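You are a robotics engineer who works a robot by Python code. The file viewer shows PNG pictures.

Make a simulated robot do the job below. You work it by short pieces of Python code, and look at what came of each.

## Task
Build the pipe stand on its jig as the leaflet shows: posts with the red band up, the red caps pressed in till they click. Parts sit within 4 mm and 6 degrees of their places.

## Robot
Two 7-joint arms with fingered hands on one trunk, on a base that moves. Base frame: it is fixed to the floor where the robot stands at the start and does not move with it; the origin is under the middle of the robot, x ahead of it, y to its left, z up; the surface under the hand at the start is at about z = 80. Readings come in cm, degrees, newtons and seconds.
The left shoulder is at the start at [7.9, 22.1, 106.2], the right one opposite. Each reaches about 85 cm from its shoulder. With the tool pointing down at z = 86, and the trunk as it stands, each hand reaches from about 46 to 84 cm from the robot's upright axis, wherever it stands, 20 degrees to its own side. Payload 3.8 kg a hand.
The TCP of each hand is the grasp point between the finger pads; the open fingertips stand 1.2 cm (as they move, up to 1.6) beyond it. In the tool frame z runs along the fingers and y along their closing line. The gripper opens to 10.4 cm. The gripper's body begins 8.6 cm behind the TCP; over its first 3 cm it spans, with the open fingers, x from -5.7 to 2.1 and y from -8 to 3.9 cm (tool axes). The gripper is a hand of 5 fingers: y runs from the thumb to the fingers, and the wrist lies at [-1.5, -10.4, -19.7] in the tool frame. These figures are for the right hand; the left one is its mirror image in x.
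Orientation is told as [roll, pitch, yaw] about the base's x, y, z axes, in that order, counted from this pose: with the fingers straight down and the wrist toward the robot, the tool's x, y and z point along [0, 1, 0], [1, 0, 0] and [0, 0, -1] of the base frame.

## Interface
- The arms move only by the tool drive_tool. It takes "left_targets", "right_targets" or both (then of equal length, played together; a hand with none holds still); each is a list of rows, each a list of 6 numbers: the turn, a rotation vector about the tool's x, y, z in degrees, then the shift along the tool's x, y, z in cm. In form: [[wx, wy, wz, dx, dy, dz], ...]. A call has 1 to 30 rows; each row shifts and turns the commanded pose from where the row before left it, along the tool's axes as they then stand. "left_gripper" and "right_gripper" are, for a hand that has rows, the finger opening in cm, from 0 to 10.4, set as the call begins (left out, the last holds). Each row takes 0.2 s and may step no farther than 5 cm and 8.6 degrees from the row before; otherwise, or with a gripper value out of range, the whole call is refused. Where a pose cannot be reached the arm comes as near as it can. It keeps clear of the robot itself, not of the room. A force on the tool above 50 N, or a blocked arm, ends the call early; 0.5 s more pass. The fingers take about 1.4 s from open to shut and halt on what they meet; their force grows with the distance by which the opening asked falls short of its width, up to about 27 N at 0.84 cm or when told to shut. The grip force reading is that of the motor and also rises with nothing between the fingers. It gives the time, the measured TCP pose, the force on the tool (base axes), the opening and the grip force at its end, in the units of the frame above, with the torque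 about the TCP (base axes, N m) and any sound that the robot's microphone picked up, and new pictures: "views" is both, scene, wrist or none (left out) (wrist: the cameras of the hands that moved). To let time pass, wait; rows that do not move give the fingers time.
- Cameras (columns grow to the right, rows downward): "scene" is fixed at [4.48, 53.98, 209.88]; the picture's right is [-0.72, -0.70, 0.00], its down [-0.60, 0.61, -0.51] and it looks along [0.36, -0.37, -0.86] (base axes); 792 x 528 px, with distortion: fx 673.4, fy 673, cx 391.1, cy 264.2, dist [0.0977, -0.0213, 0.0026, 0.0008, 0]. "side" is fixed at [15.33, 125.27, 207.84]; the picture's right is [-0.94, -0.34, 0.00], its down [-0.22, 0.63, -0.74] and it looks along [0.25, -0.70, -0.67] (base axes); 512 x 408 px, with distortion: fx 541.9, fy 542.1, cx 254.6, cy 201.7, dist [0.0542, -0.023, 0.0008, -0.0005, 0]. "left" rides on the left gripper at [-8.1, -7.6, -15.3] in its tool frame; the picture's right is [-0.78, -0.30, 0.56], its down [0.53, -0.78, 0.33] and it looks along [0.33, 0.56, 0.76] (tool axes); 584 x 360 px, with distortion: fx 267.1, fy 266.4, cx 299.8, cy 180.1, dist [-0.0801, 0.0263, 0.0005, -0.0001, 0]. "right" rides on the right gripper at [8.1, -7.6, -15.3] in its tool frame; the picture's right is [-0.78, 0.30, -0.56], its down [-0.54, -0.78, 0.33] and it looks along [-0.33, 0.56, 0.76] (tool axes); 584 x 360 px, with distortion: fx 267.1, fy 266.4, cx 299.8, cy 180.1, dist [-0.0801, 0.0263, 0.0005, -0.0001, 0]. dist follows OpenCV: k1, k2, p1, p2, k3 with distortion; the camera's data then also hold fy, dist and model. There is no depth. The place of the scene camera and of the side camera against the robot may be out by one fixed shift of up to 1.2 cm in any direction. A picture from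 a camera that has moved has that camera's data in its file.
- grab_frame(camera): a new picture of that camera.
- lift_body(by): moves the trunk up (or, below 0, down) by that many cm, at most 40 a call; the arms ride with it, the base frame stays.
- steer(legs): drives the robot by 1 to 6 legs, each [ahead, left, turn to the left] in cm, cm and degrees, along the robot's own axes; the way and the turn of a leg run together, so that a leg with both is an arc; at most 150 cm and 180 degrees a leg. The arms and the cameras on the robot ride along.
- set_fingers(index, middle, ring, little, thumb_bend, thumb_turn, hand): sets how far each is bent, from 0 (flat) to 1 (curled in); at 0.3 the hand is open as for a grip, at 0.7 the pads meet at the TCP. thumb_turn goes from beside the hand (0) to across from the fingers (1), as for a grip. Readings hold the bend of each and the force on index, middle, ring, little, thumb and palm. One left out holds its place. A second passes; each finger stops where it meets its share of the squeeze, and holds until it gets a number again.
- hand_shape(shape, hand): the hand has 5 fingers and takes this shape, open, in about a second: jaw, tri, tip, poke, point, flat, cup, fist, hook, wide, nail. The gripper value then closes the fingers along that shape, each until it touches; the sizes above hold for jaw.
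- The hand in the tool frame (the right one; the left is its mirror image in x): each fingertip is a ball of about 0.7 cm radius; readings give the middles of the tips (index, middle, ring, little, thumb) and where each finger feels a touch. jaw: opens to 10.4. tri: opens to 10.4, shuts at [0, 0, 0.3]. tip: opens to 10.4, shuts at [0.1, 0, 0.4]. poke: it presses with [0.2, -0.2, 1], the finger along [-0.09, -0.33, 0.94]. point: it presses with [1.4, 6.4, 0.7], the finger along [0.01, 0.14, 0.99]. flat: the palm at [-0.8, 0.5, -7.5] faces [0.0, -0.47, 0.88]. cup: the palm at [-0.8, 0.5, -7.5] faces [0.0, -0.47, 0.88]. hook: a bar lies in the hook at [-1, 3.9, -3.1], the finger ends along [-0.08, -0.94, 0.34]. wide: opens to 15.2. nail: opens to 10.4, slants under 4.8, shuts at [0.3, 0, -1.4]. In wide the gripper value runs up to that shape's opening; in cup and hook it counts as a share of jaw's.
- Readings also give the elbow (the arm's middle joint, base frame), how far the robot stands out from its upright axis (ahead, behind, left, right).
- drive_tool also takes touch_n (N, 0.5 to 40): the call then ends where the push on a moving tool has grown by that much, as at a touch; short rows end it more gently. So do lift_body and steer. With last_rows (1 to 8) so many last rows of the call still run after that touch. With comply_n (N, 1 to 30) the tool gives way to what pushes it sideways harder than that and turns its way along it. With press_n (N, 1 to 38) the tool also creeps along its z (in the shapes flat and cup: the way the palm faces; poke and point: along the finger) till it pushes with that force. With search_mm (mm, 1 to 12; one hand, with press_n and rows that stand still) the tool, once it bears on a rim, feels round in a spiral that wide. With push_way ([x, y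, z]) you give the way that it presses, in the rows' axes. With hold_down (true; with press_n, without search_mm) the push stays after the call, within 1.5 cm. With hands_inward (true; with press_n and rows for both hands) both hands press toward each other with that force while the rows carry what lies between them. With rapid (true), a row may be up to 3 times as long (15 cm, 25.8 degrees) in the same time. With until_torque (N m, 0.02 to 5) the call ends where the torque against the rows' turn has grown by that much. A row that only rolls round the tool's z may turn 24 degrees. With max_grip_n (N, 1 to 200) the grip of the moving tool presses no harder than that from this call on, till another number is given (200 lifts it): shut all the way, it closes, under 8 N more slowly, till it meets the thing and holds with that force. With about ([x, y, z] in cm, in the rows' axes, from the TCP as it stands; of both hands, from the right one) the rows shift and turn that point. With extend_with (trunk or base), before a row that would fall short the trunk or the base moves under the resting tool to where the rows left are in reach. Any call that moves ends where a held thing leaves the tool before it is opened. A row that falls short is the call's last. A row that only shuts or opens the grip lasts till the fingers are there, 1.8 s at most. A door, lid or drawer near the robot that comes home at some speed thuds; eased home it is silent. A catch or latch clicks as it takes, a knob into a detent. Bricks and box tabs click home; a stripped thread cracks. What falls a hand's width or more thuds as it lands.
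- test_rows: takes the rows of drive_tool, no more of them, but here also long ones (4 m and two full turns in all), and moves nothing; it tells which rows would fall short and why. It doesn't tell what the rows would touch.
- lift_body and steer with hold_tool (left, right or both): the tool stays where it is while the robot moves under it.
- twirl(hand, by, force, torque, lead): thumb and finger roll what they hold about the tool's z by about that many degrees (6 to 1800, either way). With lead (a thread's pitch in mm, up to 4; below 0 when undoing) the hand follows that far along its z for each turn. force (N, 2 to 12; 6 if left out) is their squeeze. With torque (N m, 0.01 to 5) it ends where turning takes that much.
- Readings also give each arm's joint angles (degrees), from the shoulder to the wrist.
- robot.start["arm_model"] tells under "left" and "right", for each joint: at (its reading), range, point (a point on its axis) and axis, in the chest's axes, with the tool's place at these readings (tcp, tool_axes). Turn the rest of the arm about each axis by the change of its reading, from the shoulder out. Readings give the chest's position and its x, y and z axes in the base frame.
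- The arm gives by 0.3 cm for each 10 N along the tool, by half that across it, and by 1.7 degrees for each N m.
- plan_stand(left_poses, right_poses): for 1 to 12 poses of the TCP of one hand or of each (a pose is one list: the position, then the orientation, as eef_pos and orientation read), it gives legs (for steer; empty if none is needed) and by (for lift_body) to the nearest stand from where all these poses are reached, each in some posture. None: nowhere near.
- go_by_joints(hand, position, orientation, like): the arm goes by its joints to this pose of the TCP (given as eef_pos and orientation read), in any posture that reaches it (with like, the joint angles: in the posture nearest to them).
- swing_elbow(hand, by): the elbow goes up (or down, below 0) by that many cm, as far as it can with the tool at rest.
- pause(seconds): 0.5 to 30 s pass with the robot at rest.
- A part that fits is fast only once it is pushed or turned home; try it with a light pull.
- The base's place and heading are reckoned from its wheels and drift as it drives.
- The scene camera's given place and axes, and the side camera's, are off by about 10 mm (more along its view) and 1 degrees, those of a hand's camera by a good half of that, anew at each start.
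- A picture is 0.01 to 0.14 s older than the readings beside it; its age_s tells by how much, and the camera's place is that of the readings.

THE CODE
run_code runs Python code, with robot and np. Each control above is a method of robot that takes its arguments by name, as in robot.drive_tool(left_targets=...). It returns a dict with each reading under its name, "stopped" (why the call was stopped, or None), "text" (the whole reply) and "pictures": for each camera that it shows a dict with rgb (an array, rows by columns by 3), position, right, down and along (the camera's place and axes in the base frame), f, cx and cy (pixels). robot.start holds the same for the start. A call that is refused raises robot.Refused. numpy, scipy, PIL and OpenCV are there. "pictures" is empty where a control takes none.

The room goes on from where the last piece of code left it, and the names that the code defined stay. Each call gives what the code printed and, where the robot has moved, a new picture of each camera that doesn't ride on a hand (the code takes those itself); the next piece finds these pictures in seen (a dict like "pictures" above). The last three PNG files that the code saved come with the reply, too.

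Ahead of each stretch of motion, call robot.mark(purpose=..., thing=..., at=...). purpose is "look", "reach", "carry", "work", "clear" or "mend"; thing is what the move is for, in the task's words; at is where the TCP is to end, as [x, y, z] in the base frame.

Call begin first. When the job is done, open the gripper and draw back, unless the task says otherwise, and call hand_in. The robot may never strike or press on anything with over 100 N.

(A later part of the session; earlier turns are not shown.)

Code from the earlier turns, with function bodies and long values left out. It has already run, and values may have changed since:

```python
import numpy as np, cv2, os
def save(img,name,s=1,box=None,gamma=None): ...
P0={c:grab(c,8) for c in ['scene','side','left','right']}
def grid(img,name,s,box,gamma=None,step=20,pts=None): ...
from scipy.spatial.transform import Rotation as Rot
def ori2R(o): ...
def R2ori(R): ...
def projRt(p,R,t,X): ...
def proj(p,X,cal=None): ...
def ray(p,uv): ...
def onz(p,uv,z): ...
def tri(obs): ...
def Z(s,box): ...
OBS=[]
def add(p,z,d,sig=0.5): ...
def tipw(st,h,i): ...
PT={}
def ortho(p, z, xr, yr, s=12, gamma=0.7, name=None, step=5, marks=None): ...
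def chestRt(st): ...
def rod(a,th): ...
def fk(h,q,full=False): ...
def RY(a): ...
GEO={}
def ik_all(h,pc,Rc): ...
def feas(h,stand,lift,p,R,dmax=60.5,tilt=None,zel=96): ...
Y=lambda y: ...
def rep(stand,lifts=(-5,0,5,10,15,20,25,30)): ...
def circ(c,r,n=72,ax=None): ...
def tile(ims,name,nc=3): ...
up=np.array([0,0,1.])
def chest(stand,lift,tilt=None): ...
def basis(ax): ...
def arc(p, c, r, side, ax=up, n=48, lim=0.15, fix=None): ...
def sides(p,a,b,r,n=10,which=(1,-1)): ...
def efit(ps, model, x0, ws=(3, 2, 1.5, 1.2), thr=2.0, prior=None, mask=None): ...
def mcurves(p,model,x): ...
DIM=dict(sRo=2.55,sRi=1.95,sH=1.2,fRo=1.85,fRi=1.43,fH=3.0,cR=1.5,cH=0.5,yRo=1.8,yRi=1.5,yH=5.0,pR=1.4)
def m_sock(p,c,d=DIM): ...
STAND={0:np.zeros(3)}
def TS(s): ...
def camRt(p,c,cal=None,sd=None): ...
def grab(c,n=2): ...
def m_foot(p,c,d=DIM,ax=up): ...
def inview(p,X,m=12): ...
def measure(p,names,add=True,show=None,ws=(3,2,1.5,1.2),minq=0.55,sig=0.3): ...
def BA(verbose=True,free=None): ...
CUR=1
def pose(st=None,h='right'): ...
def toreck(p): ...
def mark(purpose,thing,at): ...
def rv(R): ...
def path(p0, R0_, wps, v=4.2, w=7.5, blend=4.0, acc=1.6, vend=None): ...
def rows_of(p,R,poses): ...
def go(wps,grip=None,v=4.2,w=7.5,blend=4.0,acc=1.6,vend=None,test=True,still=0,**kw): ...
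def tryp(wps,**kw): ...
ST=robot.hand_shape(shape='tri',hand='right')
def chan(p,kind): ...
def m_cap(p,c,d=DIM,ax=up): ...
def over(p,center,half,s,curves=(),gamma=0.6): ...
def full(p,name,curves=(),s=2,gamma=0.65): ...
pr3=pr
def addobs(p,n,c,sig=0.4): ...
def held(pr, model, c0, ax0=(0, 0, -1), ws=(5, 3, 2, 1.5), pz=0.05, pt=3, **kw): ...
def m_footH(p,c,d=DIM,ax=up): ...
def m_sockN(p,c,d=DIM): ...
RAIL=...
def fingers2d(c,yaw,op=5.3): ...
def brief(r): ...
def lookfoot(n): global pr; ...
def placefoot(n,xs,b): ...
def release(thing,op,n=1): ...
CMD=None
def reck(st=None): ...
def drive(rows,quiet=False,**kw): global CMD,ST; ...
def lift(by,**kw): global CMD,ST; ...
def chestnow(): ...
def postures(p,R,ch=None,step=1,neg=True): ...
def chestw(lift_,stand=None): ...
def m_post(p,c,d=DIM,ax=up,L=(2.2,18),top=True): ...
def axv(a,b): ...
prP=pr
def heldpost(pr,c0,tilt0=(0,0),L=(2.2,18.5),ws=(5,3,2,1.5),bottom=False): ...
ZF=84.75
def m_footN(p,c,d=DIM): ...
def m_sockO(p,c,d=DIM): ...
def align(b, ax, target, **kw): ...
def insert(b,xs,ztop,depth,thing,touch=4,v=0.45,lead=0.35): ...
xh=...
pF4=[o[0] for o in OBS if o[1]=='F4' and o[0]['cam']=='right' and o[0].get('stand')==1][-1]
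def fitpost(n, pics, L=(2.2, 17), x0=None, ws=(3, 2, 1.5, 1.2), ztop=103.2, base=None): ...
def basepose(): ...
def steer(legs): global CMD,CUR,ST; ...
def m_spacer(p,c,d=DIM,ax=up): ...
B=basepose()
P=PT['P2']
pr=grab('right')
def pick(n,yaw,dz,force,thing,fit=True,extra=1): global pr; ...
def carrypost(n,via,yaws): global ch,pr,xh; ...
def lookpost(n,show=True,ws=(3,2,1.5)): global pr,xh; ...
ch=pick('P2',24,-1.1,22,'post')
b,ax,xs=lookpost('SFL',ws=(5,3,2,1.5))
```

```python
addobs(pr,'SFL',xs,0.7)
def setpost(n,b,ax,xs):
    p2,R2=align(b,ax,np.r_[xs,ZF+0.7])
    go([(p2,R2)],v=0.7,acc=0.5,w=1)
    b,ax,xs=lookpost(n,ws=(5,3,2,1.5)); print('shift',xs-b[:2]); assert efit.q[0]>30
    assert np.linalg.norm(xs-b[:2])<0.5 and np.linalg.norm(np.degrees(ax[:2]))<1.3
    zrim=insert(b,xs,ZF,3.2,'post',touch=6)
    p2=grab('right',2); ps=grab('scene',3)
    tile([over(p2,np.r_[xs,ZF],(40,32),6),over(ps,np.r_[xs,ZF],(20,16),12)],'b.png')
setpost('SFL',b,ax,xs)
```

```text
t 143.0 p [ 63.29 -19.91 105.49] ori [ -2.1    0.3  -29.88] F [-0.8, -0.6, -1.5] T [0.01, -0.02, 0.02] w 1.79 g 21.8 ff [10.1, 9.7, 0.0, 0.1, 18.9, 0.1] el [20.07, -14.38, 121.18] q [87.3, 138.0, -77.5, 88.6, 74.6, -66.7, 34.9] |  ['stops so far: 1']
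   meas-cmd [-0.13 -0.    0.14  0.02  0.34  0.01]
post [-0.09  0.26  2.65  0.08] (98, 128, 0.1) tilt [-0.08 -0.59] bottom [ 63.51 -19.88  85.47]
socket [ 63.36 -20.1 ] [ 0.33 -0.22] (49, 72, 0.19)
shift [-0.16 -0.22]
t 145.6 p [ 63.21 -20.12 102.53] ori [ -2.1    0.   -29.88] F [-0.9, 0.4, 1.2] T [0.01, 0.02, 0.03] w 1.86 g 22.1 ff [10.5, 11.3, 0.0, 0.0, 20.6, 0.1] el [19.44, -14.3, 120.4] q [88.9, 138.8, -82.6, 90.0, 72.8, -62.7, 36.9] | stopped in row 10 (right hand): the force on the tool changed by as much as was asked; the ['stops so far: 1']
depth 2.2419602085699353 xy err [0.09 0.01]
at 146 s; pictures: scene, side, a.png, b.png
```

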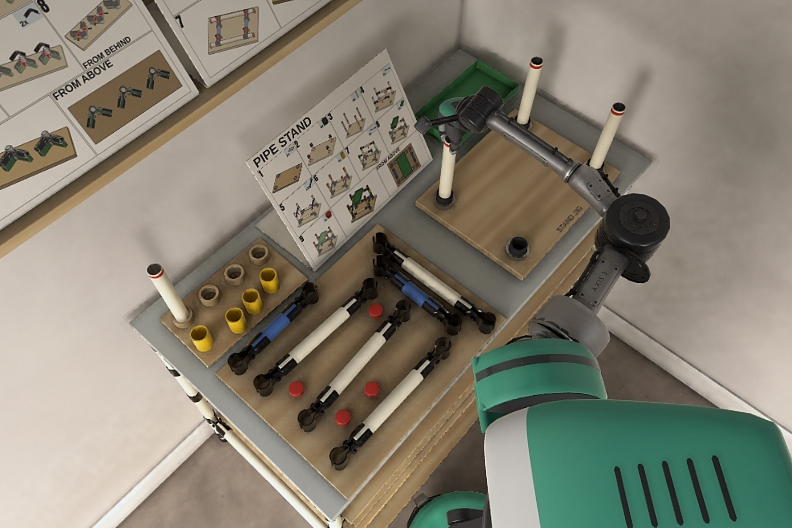

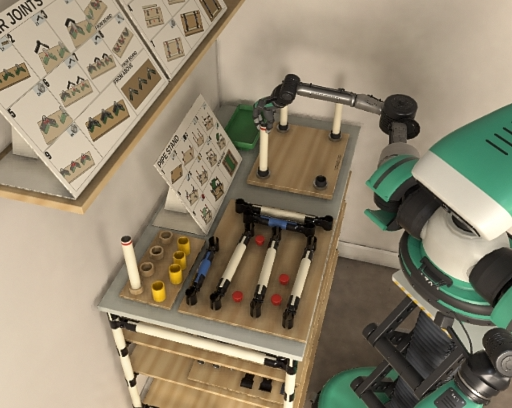

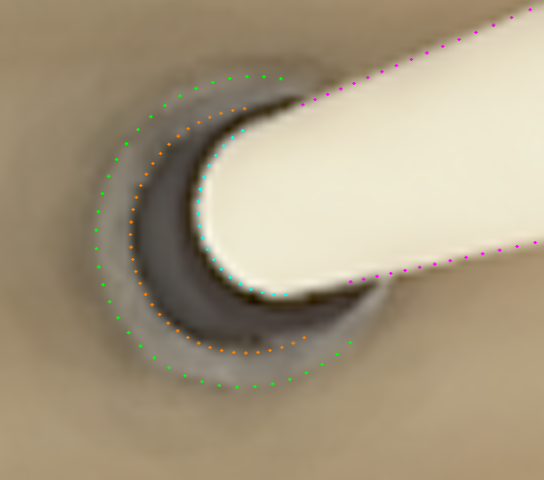

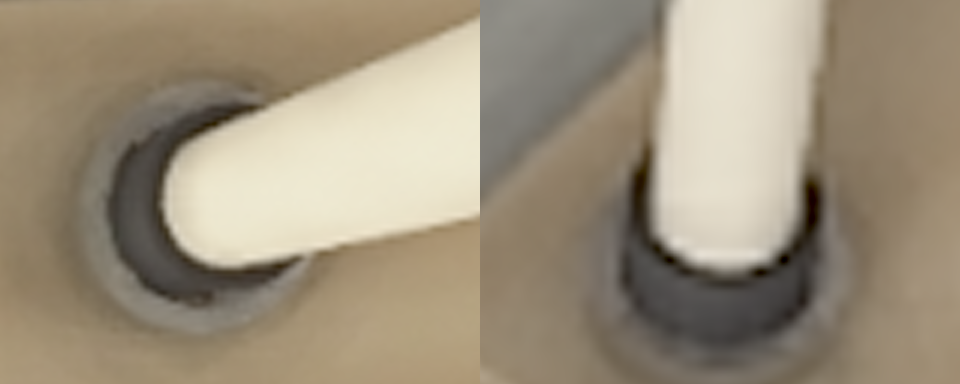

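```python
BA(False)
p,R=pose(); P=PT['P1']
wps=[(p+[0,0,8],None),(np.array([70,20,109]),Y(10)),(P+[-2,-2,5],Y(23)),(P+[0,0,3.4],None)]
t=tryp(wps,v=4.3,blend=2.5,acc=0.9); assert 'every row' in t
release('post',4.6,2)
mark('reach','post',P-[0,0,1])
go(wps,v=4.3,blend=2.5,acc=0.9,vend=1.4)
pr=grab('right'); s=measure(pr,['P1','Y1','Y2'],minq=0.4,sig=0.8,ws=(6,3,2,1.5)); assert np.linalg.norm(s['P1']-P)<0.6
ch=pick('P1',23,-1.1,22,'post')
carrypost('SNL',[(np.array([66,24,110.5]),Y(10)),(np.array([53,-2,110.5]),Y(-10))],(-25,-10,5,-40,20))
b,ax,xs=lookpost('SNL',ws=(5,3,2,1.5))
```

```text
21 every row is in reach
t 152.0 p [ 80.94  41.14 105.33] ori [-0.2   0.   22.97] F [-0.3, 0.5, -0.1] T [-0.03, 0.01, 0.01] w 4.58 g 0.0 ff [0.1, 0.0, 0.1, 0.0, 0.0, 0.1] el [45.89, 15.86, 116.55] q [89.1, 50.8, -55.0, 45.6, 54.5, -71.6, 17.3] |  ['stops so far: 1']
   meas-cmd [-0.03  0.    0.15 -0.19 -0.07 -0.03]
  right P1 [81.11 41.08] d [ 0.13 -0.05] (57, 88, 0.2) 
  right Y1 [73.56 41.42] d [ 0.04 -0.  ] (85, 88, 0.1) 
  right P1 [81.11 41.08] d [ 0.13 -0.05] (57, 88, 0.2) 
t 153.3 p [ 81.21  41.1  100.48] ori [ 0.1  -0.1  23.07] F [-1.0, 0.0, -0.1] T [-0.01, -0.03, 0.02] w 4.58 g 0.0 ff [0.0, 0.0, 0.0, 0.1, 0.0, 0.0] el [45.61, 15.44, 114.36] q [82.8, 52.0, -54.3, 47.3, 55.1, -66.6, 19.1] |  ['stops so far: 1']
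   meas-cmd [ 0.08  0.01 -0.01 -0.06 -0.13  0.04]
t 154.8 p [ 81.16  41.07 100.44] ori [ 0.1  -0.1  23.07] F [0.3, 0.6, 1.0] T [0.02, 0.02, 0.0] w 1.99 g 15.5 ff [7.4, 8.6, 0.0, 0.1, 14.9, 0.0] el [45.84, 15.14, 114.41] q [82.6, 52.2, -54.3, 47.8, 55.1, -66.6, 19.3] |  ['stops so far: 1']
   meas-cmd [ 0.03 -0.02 -0.05 -0.06 -0.13  0.04]
[[0.91, 1.45, 0.37], [-0.93, 1.68, 0.31], [-2.45, -0.74, -5.79], [-3.61, -0.79, -6.34], [0.0, -2.02, 0.25]]
[-0.08  0.03  0.3  -0.11] (85, 108, 0.1)
22 every row is in reach
t 161.8 p [ 42.22 -21.37 106.42] ori [  0.1    0.1  -25.03] F [1.2, 0.3, -1.1] T [0.01, 0.0, 0.0] w 1.87 g 21.3 ff [11.3, 13.2, 0.0, 0.0, 19.8, 0.0] el [45.18, 10.63, 124.06] q [114.8, 49.6, 66.7, 116.8, -67.5, -94.3, -91.3] |  ['stops so far: 1']
   meas-cmd [ 0.19 -0.19 -0.21  0.08 -0.09  0.02]
post [-0.22 -0.01  1.23 -0.49] (101, 128, 0.1) tilt [-0.03 -1.45] bottom [ 42.13 -21.04  86.83]
socket [ 42.12 -21.18] [0.04 0.05] (62, 72, 0.21)
at 162 s; pictures: scene, side, a.png
```

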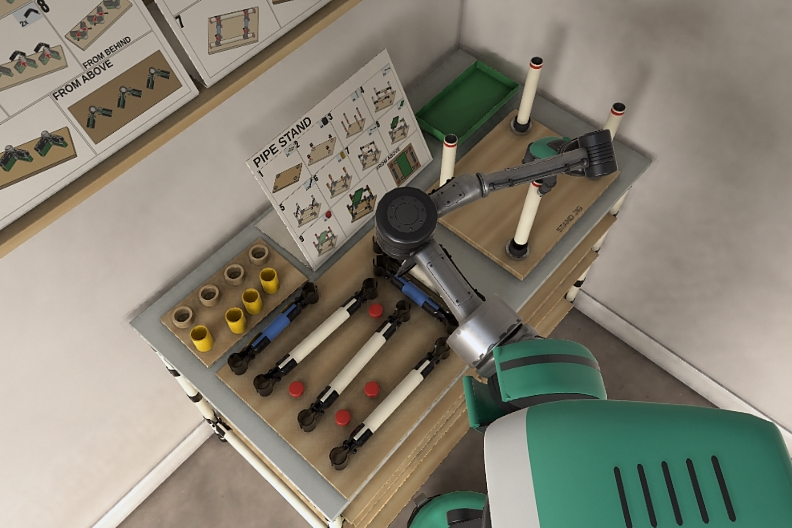

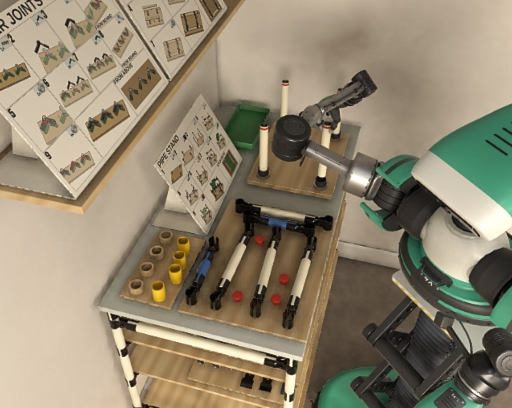

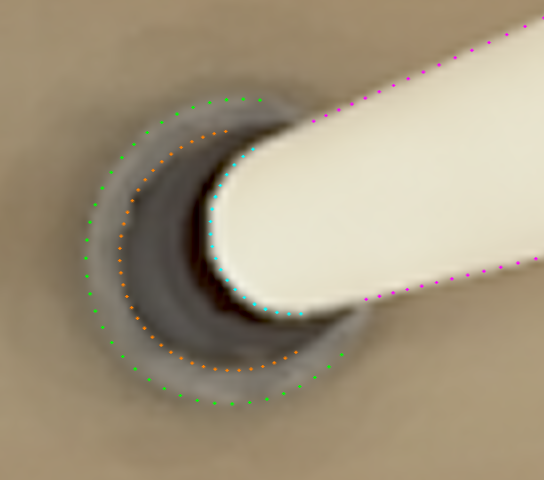

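```python
addobs(pr,'SNL',xs,0.7)
setpost('SNL',b,ax,xs)
```

```text
t 162.7 p [ 42.13 -20.81 105.17] ori [ -1.    -0.4  -25.03] F [0.1, -0.5, -0.9] T [0.0, -0.04, -0.01] w 1.87 g 22.1 ff [12.7, 11.9, 0.1, 0.0, 19.2, 0.1] el [44.86, 11.19, 123.92] q [114.1, 48.0, 69.3, 119.1, -66.3, -92.0, -93.2] |  ['stops so far: 1']
   meas-cmd [ 0.11  0.02 -0.09  0.32 -0.11  0.01]
post [-0.29  0.02  1.02 -0.5 ] (101, 128, 0.09) tilt [ 0.08 -0.06] bottom [ 41.99 -21.03  85.57]
socket [ 41.97 -21.28] [-0.11 -0.05] (63, 72, 0.2)
shift [-0.03 -0.25]
t 165.3 p [ 42.21 -21.12 101.89] ori [ -1.    -0.3  -25.13] F [0.1, 0.7, -0.2] T [0.0, 0.0, 0.0] w 1.83 g 21.5 ff [8.9, 12.0, 0.0, 0.1, 20.1, 0.0] el [45.22, 10.97, 123.2] q [114.4, 48.7, 74.6, 119.7, -63.6, -88.2, -96.4] | stopped in row 10 (right hand): the force on the tool changed by as much as was asked; the ['stops so far: 1']
depth 2.4554244069925346 xy err [ 0.11 -0.06]
at 165 s; pictures: scene, side, a.png, b.png
```

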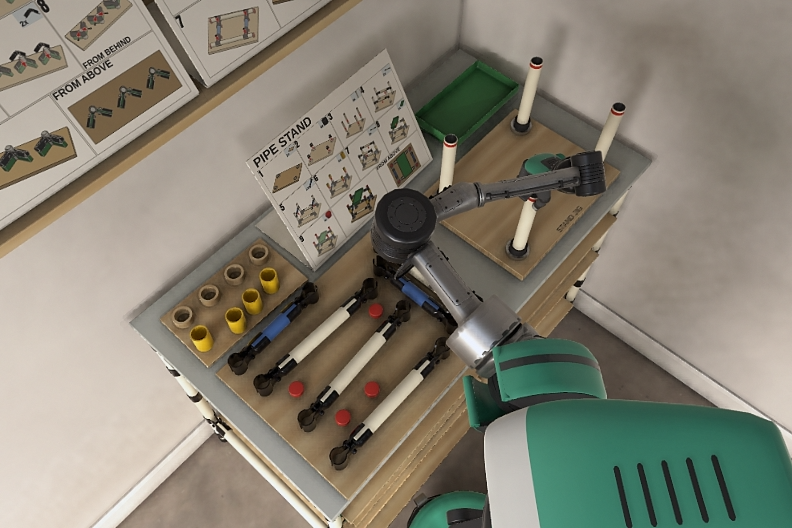

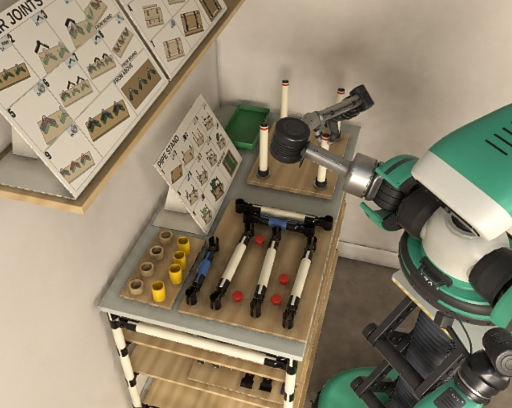

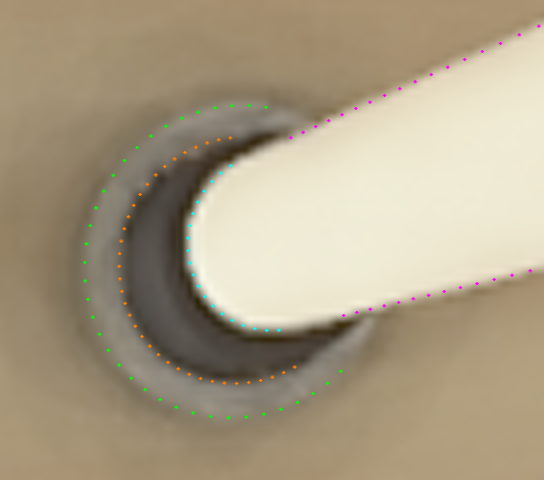

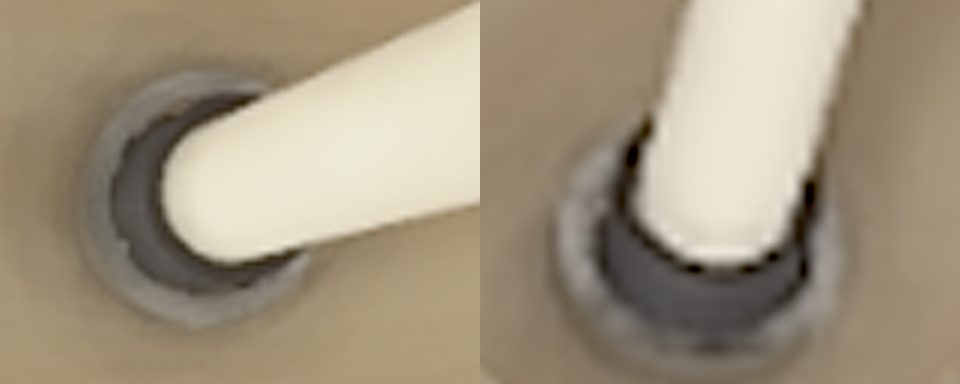

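```python
p,R=pose()
wps=[(p+[0,0,8],None),(np.array([53,-2,110.5]),Y(-10)),(np.array([58,23,104]),Y(2))]
t=tryp(wps,v=4.3,blend=2.5,acc=0.9); assert 'every row' in t
release('post',4.6,2)
mark('reach','long rail',[57.3,24,83])
go(wps,v=4.3,blend=2.5,acc=0.9,vend=1.5)
ps=grab('scene',3); ims=[]
for n in ('SFL','SFR','SNL','SNR'):
    x,mod=fitpost(n,[ps],ztop=103.4); ims.append(over(ps,PT[n]+10*up,(28,45),5,mcurves(ps,mod,x)))
tile(ims,'a.png',4)
pr=grab('right'); prW=pr; full(pr,'b.png',[circ(PT[n],1.46) for n in ('C1','C2','C3','C4')])
```

```text
17 every row is in reach
t 170.8 p [ 57.83  23.14 103.6 ] ori [-0.6   0.1   1.97] F [0.6, 0.9, 0.5] T [-0.01, 0.04, 0.01] w 4.64 g 0.1 ff [0.0, 0.0, 0.0, 0.0, 0.1, 0.0] el [28.97, 35.62, 101.22] q [58.2, -13.3, 49.1, 129.5, -46.8, -105.0, -33.4] |  ['stops so far: 1']
   meas-cmd [-0.17  0.18 -0.44 -0.65  0.01 -0.03]
post SFL top [ 63.01 -19.9 ] off [-0.02  0.01] base [0.01 0.01] (63, 88, 0.21)
post SFR top [ 64.89 -49.9 ] off [-0.02 -0.03] base [-0.01 -0.  ] (71, 88, 0.19)
post SNL top [ 41.95 -21.18] off [-0.13  0.05] base [-0.04 -0.  ] (73, 88, 0.2)
post SNR top [ 43.92 -51.17] off [-0.05  0.03] base [-0.06 -0.  ] (75, 88, 0.19)
at 171 s; pictures: scene, side, a.png, b.png
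```

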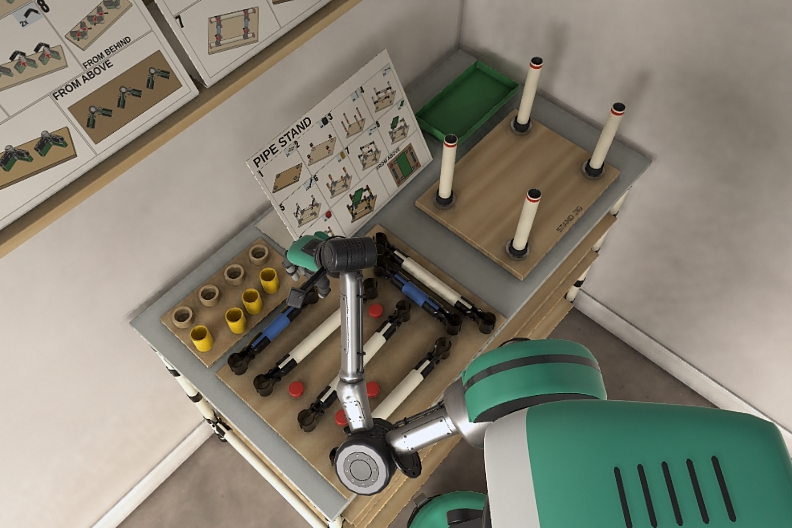

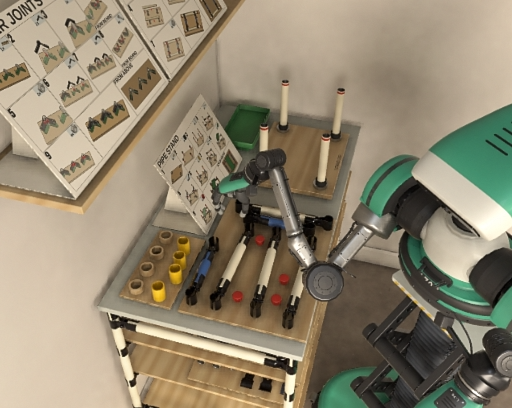

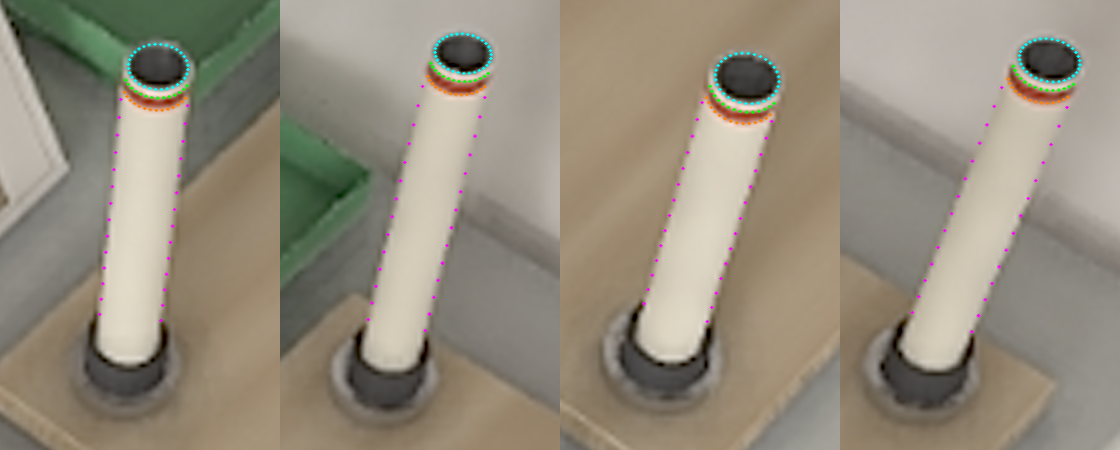

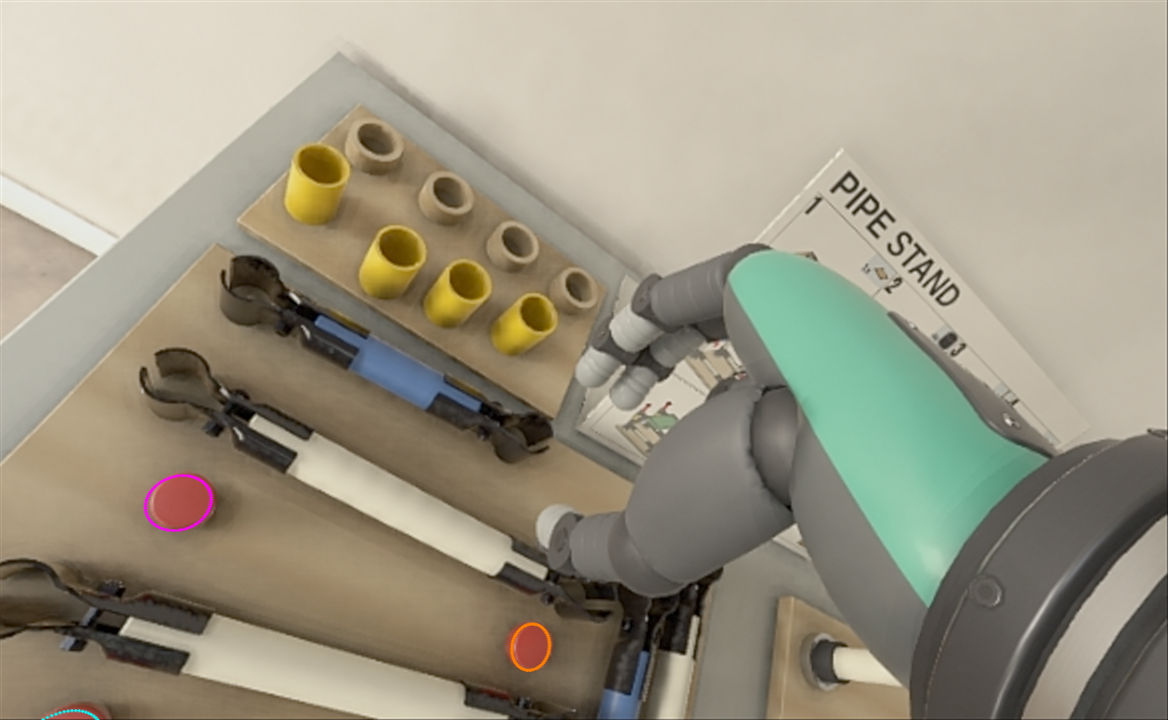

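```python
measure(prW,['C1','C4','Y1','Y2','Y3','Y4'],minq=0.5,sig=0.8)
def steer(legs,**kw):
    global ST,CMD,CUR
    ST=robot.steer(legs=legs,**kw); CMD=None; old=CUR; CUR=max(STAND)+1; STAND[CUR]=STAND[old].copy(); brief(ST); print('base',basepose())
B=basepose(); print(B)
def leg_to(B,x,y,th):
    d=np.array([x-B[0],y-B[1]]); c,s=np.cos(np.radians(th)),np.sin(np.radians(th)); return [float(c*d[0]+s*d[1]),float(-s*d[0]+c*d[1]),0]
steer([[0,0,float((20-B[2])/1.02)],leg_to(B,-2.5,10,20)],hold_tool='right')
pr=grab('right'); full(pr,'b.png',[circ(PT[n],1.46) for n in ('C1','C2','C3','C4')],s=1.5)
```

```text
right C1 [52.13 34.81] d [ 0.17 -0.08] (48, 48, 0.09) 
  right C4 [53.39 11.61] d [ 0.07 -0.11] (30, 48, 0.2) 
  right Y1 [73.63 41.4 ] d [ 0.11 -0.03] (78, 88, 0.2) 
  right Y2 [71.92 34.  ] d [ 0.12 -0.03] (77, 88, 0.2) 
  right Y3 [73.03 28.86] d [ 0.12 -0.08] (72, 88, 0.19) 
  right Y4 [74.38 23.11] d [ 0.08 -0.07] (71, 88, 0.2) 
[-2.8  25.85 50.47]
t 176.5 p [ 57.77  24.18 103.65] ori [-0.4   0.2   3.27] F [-0.5, 0.0, 0.6] T [0.04, -0.02, -0.02] w 4.64 g 0.1 ff [0.0, 0.1, 0.1, 0.1, 0.1, 0.0] el [24.45, 23.53, 100.03] q [50.7, -24.0, 15.6, 106.1, -37.5, -102.6, -9.2] |  ['stops so far: 1', 'cut short: leg 2']
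base [-3.21 24.89 21.87]
at 177 s; pictures: scene, side, b.png
```

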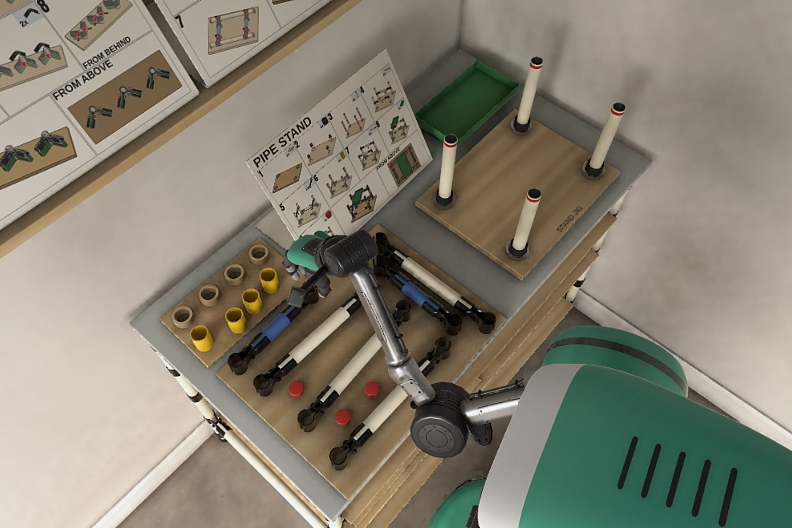

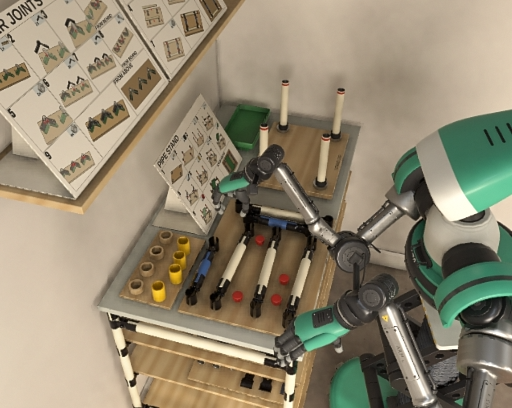

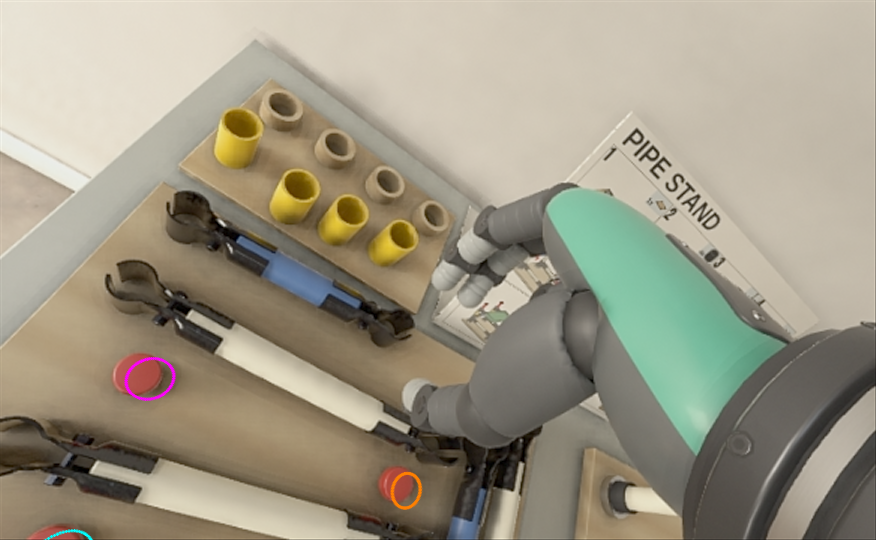

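```python
p,R=pose(); postures(p,R,step=2)
```

```text
d 42.2
    [ 149   38 -147  106   86  -52   79] [ 31  -4 135]
    [ 141   46 -135  106   79  -61   78] [ 32  -6 131]
    [ 129   52 -119  106   72  -70   75] [ 33  -7 127]
    [ 113   55 -100  106   65  -79   72] [ 34  -8 122]
    [ 95  55 -79 106  58 -87  67] [ 35  -8 118]
    [ 79  52 -59 106  50 -94  62] [ 35  -7 113]
    [  67   45  -44  106   41 -100   56] [ 35  -4 109]
    [  59   37  -32  106   32 -106   48] [ 35  -2 105]
    [  54   28  -22  106   21 -110   40] [ 34   2 102]
    [  50   19  -14  106   10 -112   30] [32  6 99]
    [  48    9   -7  106   -2 -113   20] [31 10 98]
    [  48   -1   -1  106  -13 -112   11] [29 14 97]
    [  48  -11    6  106  -24 -109    2] [27 19 98]
    [  50  -21   13  106  -35 -104   -7] [25 23 99]
    [-27 146  28 106  90 -48  79] [ 30  -2 137]
    [-34 138  38 106  82 -57  78] [ 31  -5 133]
    [-45 131  52 106  75 -66  76] [ 33  -7 129]
    [-59 126  70 106  69 -74  73] [ 34  -8 125]
at 177 s; pictures: none, as the robot has not moved
```

```python
RD=dict(Ro=1.6,Ri=1.45,H=4.0,R=1.4,e=7.4)
def m_ring(p,c,ax,u,d=RD,inner=False,gap=28):
    # c: middle of the ring; u: outward along the rail. Outline only, without the split and the neck.
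    t=c+d['H']/2*ax; b=c-d['H']/2*ax; out=[]
    cam=camRt(p,p['cam'])[1]
    above=(cam-t)@ax>0
    L=[(arc(p,t,d['Ro'],'far',ax,56),'L',1),(arc(p,b,d['Ro'],'near',ax,56),'L',1),(sides(p,t-0.3*ax,b+0.3*ax,d['Ro'],10),'L',1)]
    return L
def keepmask(O,u,gap=25,neck=55):
    a=np.degrees(np.arccos(np.clip(O@u,-1,1))); return (a>gap)&(a<180-neck)
def railcurves(p,c,R,L,d=RD,ch='L',pol=0,ends=(1,-1),keep=None):
    u=R[:,0]; ax=R[:,2]; m=[(sides(p,c-(L/2-d['e']-0.4)*u,c+(L/2-d['e']-0.4)*u,d['R'],30 if L>25 else 14),ch,pol)]
    for s in ends: m+=m_ring(p,c+s*L/2*u,ax,s*u,d)
    if keep is None:
        keep=[np.ones(len(m[0][0][0]),bool)]+[keepmask(k[0][2],ends[(i)//3]*u) for i,k in enumerate(m[1:])]
    return [((X[k],T[k],O[k]),c_,p_) for ((X,T,O),c_,p_),k in zip(m,keep) if k.any()],keep
def RZ(a): return rod(up,np.radians(a))
def railflat(p,c0,yaw0,L,z=82.7,ws=(5,3,2,1.5),ends=(1,-1),ch='L',pol=0,mask=None):
    x=np.array([c0[0],c0[1],yaw0],float)
    for w in (ws[:2],ws[2:]):
        keep=railcurves(p,np.r_[x[:2],z],RZ(x[2]),L,ends=ends)[1]
        mod=lambda q,x:railcurves(q,np.r_[x[:2],z],RZ(x[2]),L,ends=ends,keep=keep,ch=ch,pol=pol)[0]
        x=efit(p,mod,x,ws=w,mask=mask)
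    return x,mcurves(p,mod,x)
ims=[]
for p_,n,s in ((pF4,'W1',-1),(pr3,'W1',1),(pr3,'W2',1),(prW,'W3',1),(P0['right'],'W3',-1),(P0['right'],'B1',-1)):
    a,b_=np.array(RAIL[n]); u=np.r_[(a-b_)/np.linalg.norm(a-b_),0]*s; c0=np.r_[a if s==1 else b_,82.7]
    keep=[keepmask(k[0][2],u) for k in m_ring(p_,c0,up,u)]
    mod=lambda q,x:[((X[k],T[k],O[k]),c_,pp) for ((X,T,O),c_,pp),k in zip(m_ring(q,np.array([x[0],x[1],80.7+x[3]/2]),up,u,dict(Ro=x[2],H=x[3])),keep) if k.any()]
    x=efit(p_,mod,[c0[0],c0[1],1.6,4.0],ws=(8,5,3,2,1.5)); print(n,s,x,efit.q)
    cc=np.array([x[0],x[1],80.7+x[3]])
    ims.append(over(p_,c0,42,6,mcurves(p_,mod,x)+[circ(cc,1.45,30)],gamma=0.5))
tile(ims,'a.png',3)
```

```text
W1 -1 [37.52  8.05  1.61  4.01] (35, 44, 0.1)
W1 1 [35.96 37.66  1.44  4.55] (28, 50, 0.26)
W2 1 [45.52 37.57  1.58  4.1 ] (43, 50, 0.1)
W3 1 [57.18 38.89  1.58  4.27] (34, 40, 0.08)
W3 -1 [57.86  9.02  1.58  4.08] (42, 42, 0.1)
B1 -1 [66.13 18.85  1.56  4.04] (42, 42, 0.1)
at 177 s; pictures: a.png
```

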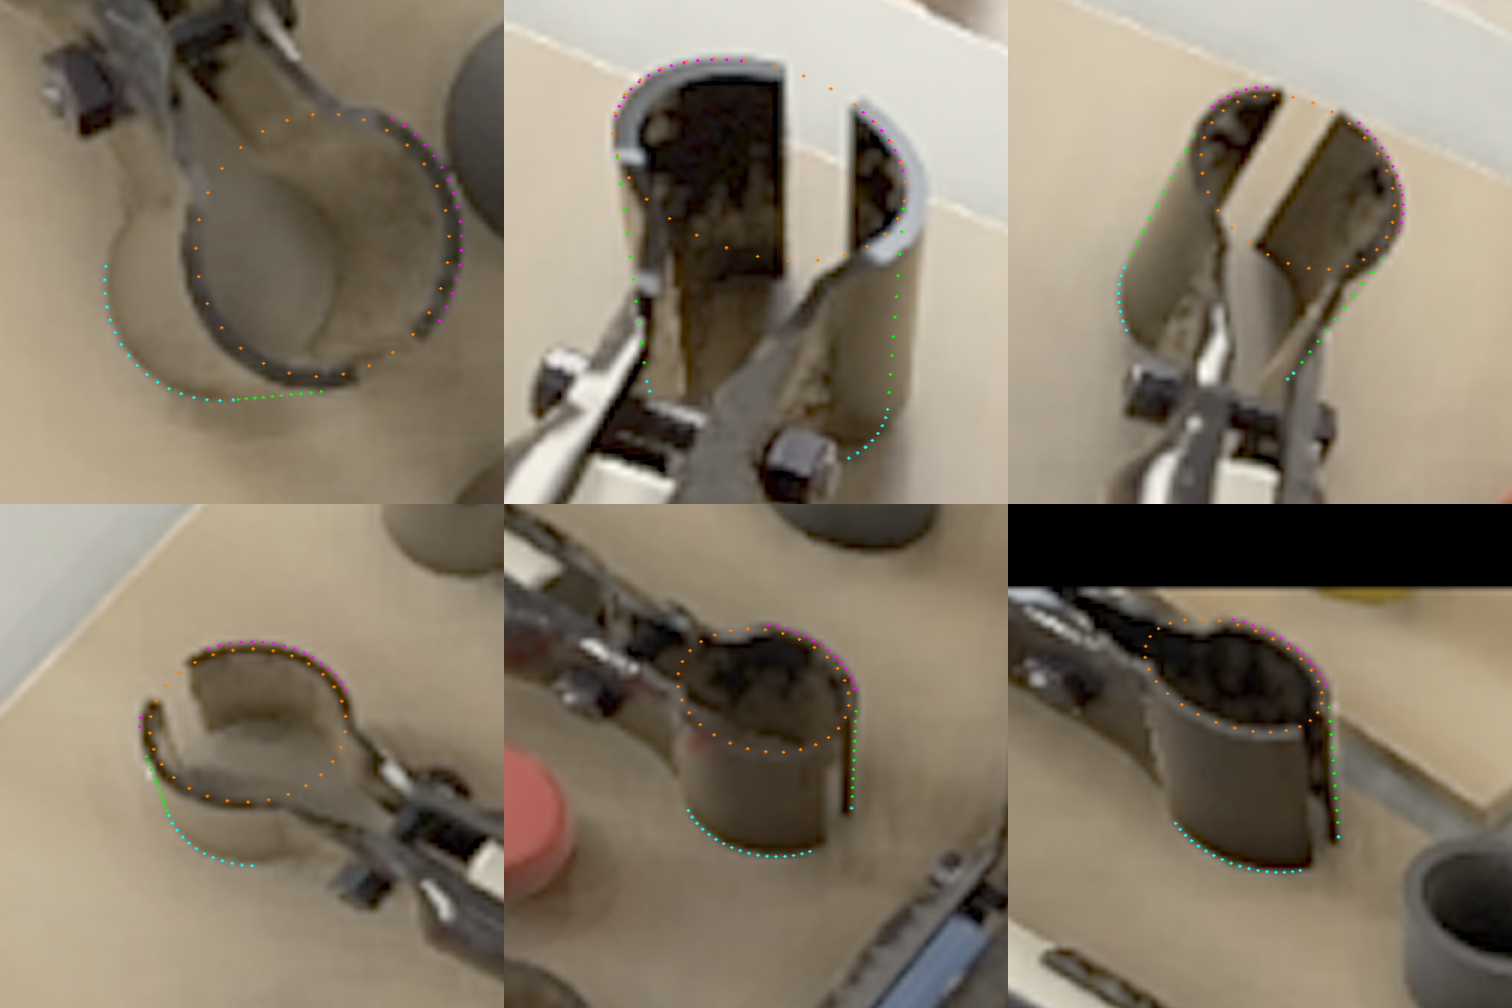

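```python
RD.update(Ro=1.59,H=4.1)
measure(pr,['C1','C4','Y1','Y2','Y3','Y4'],minq=0.5,sig=0.8,ws=(10,7,4,2,1.5))
BA(['C1'])
x,cv=railflat(pr,(57.45,24),91.3,30,z=82.75); print(x,efit.q); full(pr,'a.png',cv,s=1.5)
def byjoints(p,R,like):
    global ST,CMD
    Rz,t=TS(STAND[CUR])
    ST=robot.go_by_joints(hand='right',position=[float(v) for v in Rz.T@(np.array(p)-t)],orientation=[float(v) for v in R2ori(Rz.T@R)],like=[float(v) for v in like]); CMD=None; brief(ST)
def simj(q1,q0=None,n=8):
    q0=np.array(ST['right_joint angles'] if q0 is None else q0); Rc,tc=chestnow()
    for f in np.linspace(0,1,n):
        p,R,pts,_=fk('right',q0+f*(np.array(q1)-q0),True); print('   tcp',Rc@p+tc,'elbow',Rc@pts[3]+tc)
def bestq(p,R,elb,ch=None):
    Rc,tc=ch or chestnow(); Q,el,mg,d=ik_all('right',Rc.T@(np.array(p)-tc),Rc.T@R); ew=el@Rc.T+tc
    ok=(mg>2)&(Q[:,5]<0)&(Q[:,1]<90); i=np.where(ok)[0][np.linalg.norm(ew[ok]-elb,axis=1).argmin()]; return Q[i],ew[i]
RW3=x
hov=np.array([x[0],x[1],92.]); q,e=bestq(hov,Y(x[2]-90),[33,-5,106]); print(q,e); simj(q)
```

```text
right C1 [51.83 35.81] d [-0.13  0.92] (48, 48, 0.1) 
  right C4 [53.49 12.72] d [0.17 1.  ] (32, 48, 0.12) 
  right Y1 [73.12 42.73] d [-0.41  1.31] (78, 88, 0.11) 
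  right Y2 [71.55 35.34] d [-0.25  1.32] (76, 88, 0.11) 
  right Y3 [72.74 30.25] d [-0.17  1.3 ] (69, 88, 0.2) 
  right Y4 [74.19 24.55] d [-0.11  1.37] (70, 88, 0.2) 
scene [-0.02 -0.62 -0.78 -0.63  0.09 -0.34] [0.14 0.13 0.1  0.32 0.35 0.18]
side [-0.36  0.19 -0.17  0.28  0.34  0.99] [0.14 0.17 0.15 0.52 0.42 0.31]
left [ 0.05  0.42 -0.06 -0.66 -0.4  -0.3 ] [0.17 0.15 0.11 0.14 0.14 0.14]
right [-0.05  0.28  0.01  0.12  0.42 -0.47] [0.08 0.08 0.06 0.09 0.06 0.12]
stand 1 [ 0.44 -0.05  2.  ] [0.05 0.11 0.1 ]
stand 2 [ 0.31 -0.03  1.52] [0.08 0.19 0.16]
stand 3 [ 0.48 -0.07  1.89] [0.05 0.13 0.11]
stand 4 [ 0.1  -0.1   0.86] [0.12 0.26 0.22]
C1 [51.95 34.85 82.78] [0.09 0.07 0.15] sc0.1 le0.2 si0.1 sc0.2 ri0.7 ri0.1 ri0.6 ri1.5 ri0.9
[57.44 23.93 91.4 ] (117, 150, 0.1)
[ 57.26  47.71 -51.72 106.26  33.66 -87.19  63.54] [ 32.5   -6.69 105.34]
   tcp [ 57.78  22.98 103.6 ] elbow [ 24.32  23.57 100.09]
   tcp [ 60.5   24.39 108.67] elbow [27.21 19.85 99.48]
   tcp [ 61.64  26.72 111.78] elbow [29.62 15.78 99.37]
   tcp [ 61.74  29.22 112.22] elbow [31.5  11.44 99.73]
   tcp [ 61.26  30.94 109.85] elbow [ 32.77   6.92 100.54]
   tcp [ 60.45  30.97 105.09] elbow [ 33.39   2.32 101.77]
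   tcp [59.27 28.67 98.79] elbow [ 33.31  -2.26 103.39]
   tcp [57.45 23.91 92.  ] elbow [ 32.5   -6.69 105.34]
at 177 s; pictures: a.png
```

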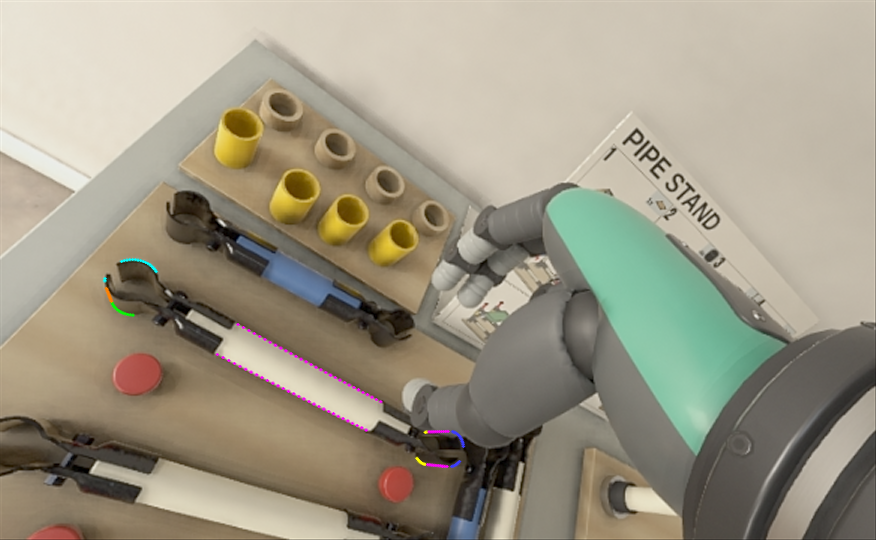

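```python
hov=np.array([RW3[0],RW3[1],89.]); q,e=bestq(hov,Y(RW3[2]-90),[31,-8,106]); print(q,e)
mark('reach','long rail',[RW3[0],RW3[1],83.1])
byjoints(hov,Y(RW3[2]-90),q)
pr=grab('right',3)
x,cv=railflat(pr,RW3[:2],RW3[2],30,z=82.75,ws=(7,4,2,1.5)); print(x,efit.q); full(pr,'a.png',cv,s=2)
```

```text
[ 60.25  49.98 -60.32 104.98  34.3  -81.61  68.13] [ 32.64  -7.35 106.35]
t 179.3 p [57.42 23.93 88.97] ori [-0.    0.2   1.46] F [0.0, -1.0, 0.1] T [-0.01, 0.01, -0.03] w 4.64 g 0.0 ff [0.1, 0.0, 0.0, 0.0, 0.0, 0.0] el [32.23, -7.83, 105.76] q [58.2, 49.2, -57.7, 104.9, 33.4, -82.4, 66.8] |  ['stops so far: 1']
[57.55 23.95 91.5 ] (106, 151, 0.1)
at 179 s; pictures: scene, side, a.png
```

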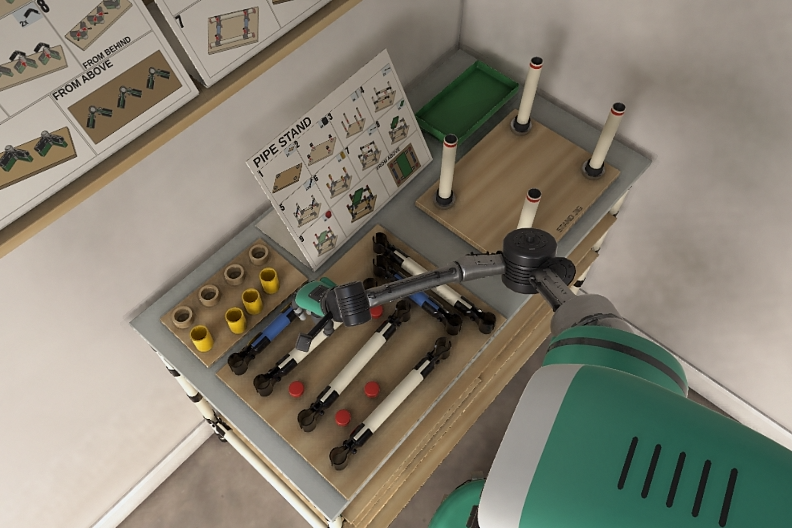

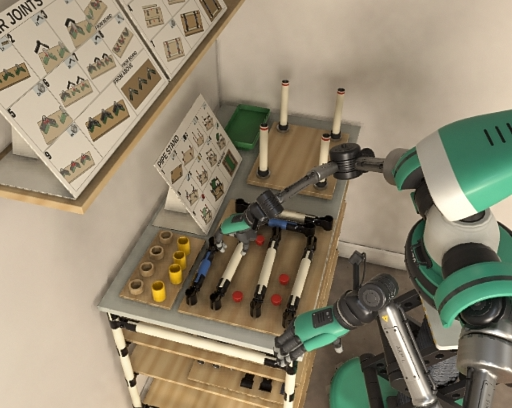

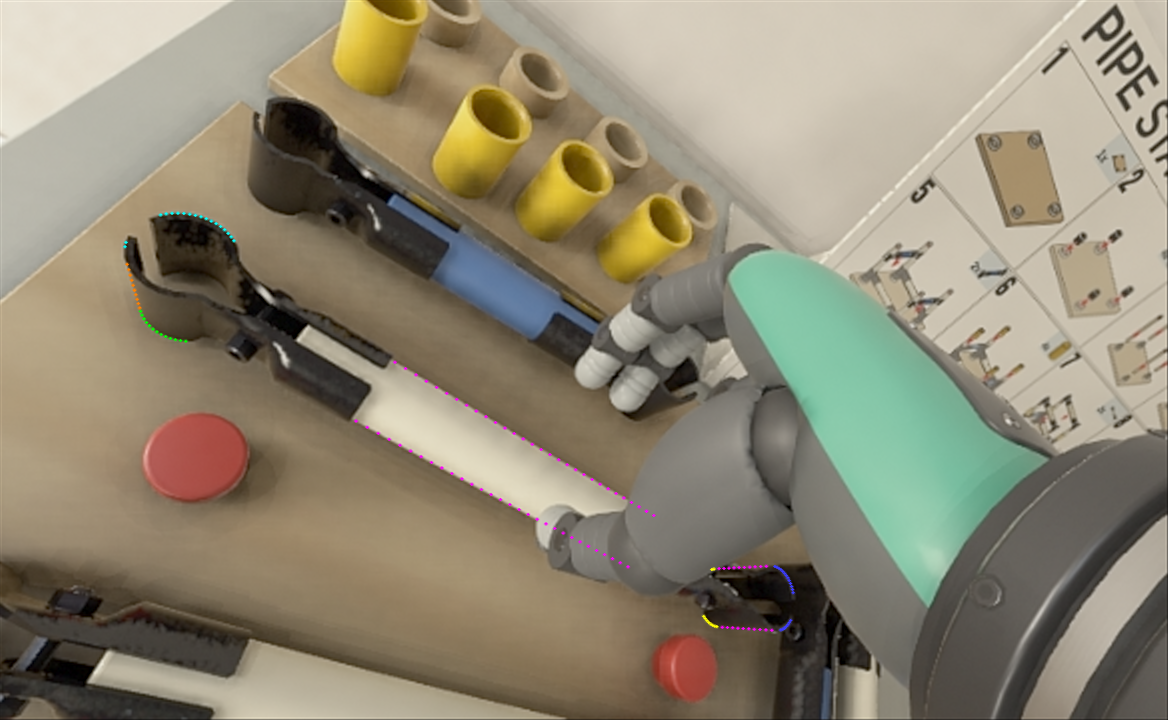

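```python
M_=np.array([[-0.7759,0.2963,-0.5569],[-0.5349,-0.7771,0.3317],[-0.3345,0.5553,0.7615]]).T; U,_,Vt=np.linalg.svd(M_); M_=U@Vt; MOUNT=np.array([8.1,-7.58,-15.3])
def cpose(p):
    camRt(p,'right'); R=p['_R']@M_.T; t=np.array(p['position'])-R@MOUNT; Rz,tt=TS(STAND[p['stand']]); return Rz@t+tt,Rz@R
FLIP=np.diag([1.,-1,-1])
def handmask(p,q):
    return ~HM[np.clip(q[:,1].round().astype(int),0,359),np.clip(q[:,0].round().astype(int),0,583)]
HM=np.zeros((360,584),np.uint8)
cv2.fillPoly(HM,[np.array([(278,196),(290,160),(325,133),(385,118),(450,152),(584,200),(584,360),(452,360),(450,328),(402,268),(378,268),(335,302),(300,298),(268,275),(266,250),(310,245),(318,222),(300,215)],np.int32)],1); HM=HM.astype(bool)
def railworld(p,x):
    t,R=cpose(p); return t+R@x[:3],R@Rot.from_rotvec(x[3:],degrees=True).as_matrix()@FLIP
def heldrail(p,x0,L,prior=(0.3,0.3,0.15,2,1,2),ws=(5,3,2,1.5),mask=handmask,ch='L',pol=0):
    x=np.array(x0,float); x00=x.copy()
    for w in (ws[:-2],ws[-2:]):
        keep=railcurves(p,*railworld(p,x),L)[1]
        mod=lambda q,x:railcurves(q,*railworld(p,x),L,keep=keep,ch=ch,pol=pol)[0]
        x=efit(p,mod,x,ws=w,mask=mask,prior=prior)
    return x,mcurves(p,mod,x)
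def gripRail(xr,L,thing,yaw=None,force=25):
    global pr
    yaw=xr[2]-90 if yaw is None else yaw
    tgt=np.array([xr[0],xr[1],82.75+0.33]); mark('reach',thing,tgt)
    go([(tgt,Y(yaw))],v=1.6,acc=0.9,vend=0.5)
    f=np.linalg.norm(ST['right_wrist_force']); assert f<4,f
    drive([[0]*6],right_gripper=0,max_grip_n=force); print(ST['right_fingertips'])
    pr=grab('right',3); t,R=cpose(pr)
    x0=np.r_[R.T@(np.array([xr[0],xr[1],82.75])-t),rv(R.T@RZ(yaw+90)@FLIP)]
    xr_,cv=heldrail(pr,x0,L,prior=(0.3,0.3,0.03,0.3,0.1,2)); print('rail in tool',x0,xr_,efit.q)
    return xr_,cv
xr,cv=gripRail(x,30,'long rail'); full(pr,'a.png',cv,s=2)
```

```text
t 181.0 p [57.55 23.99 82.95] ori [ 0.1  -0.1   1.56] F [0.0, 0.2, -0.6] T [0.03, -0.01, 0.02] w 4.64 g 0.1 ff [0.0, 0.1, 0.0, 0.1, 0.0, 0.1] el [31.53, -7.24, 103.58] q [52.9, 47.6, -59.8, 100.8, 27.8, -75.6, 68.9] |  ['stops so far: 1']
   meas-cmd [ 0.    0.04 -0.13  0.1  -0.1   0.06]
t 182.9 p [57.58 23.99 82.92] ori [ 0.1  -0.2   1.56] F [1.2, 0.4, -0.1] T [-0.01, -0.03, 0.02] w 1.96 g 24.8 ff [11.9, 11.3, 0.1, 0.0, 22.2, 0.0] el [31.53, -7.24, 103.58] q [52.9, 47.7, -59.8, 100.8, 27.7, -75.5, 68.9] |  ['stops so far: 1']
   meas-cmd [ 0.03  0.04 -0.16  0.1  -0.2   0.06]
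[[0.83, 1.77, 0.46], [-1.0, 1.69, 0.36], [-2.53, -0.66, -6.1], [-3.58, -0.71, -6.54], [0.11, -1.95, 0.35]]
rail in tool [ 0.08  0.06  0.28  0.23 -0.08  0.12] [-0.12 -0.05  0.21  0.23 -0.1   0.16] (79, 152, 0.1)
at 183 s; pictures: scene, side, a.png
```

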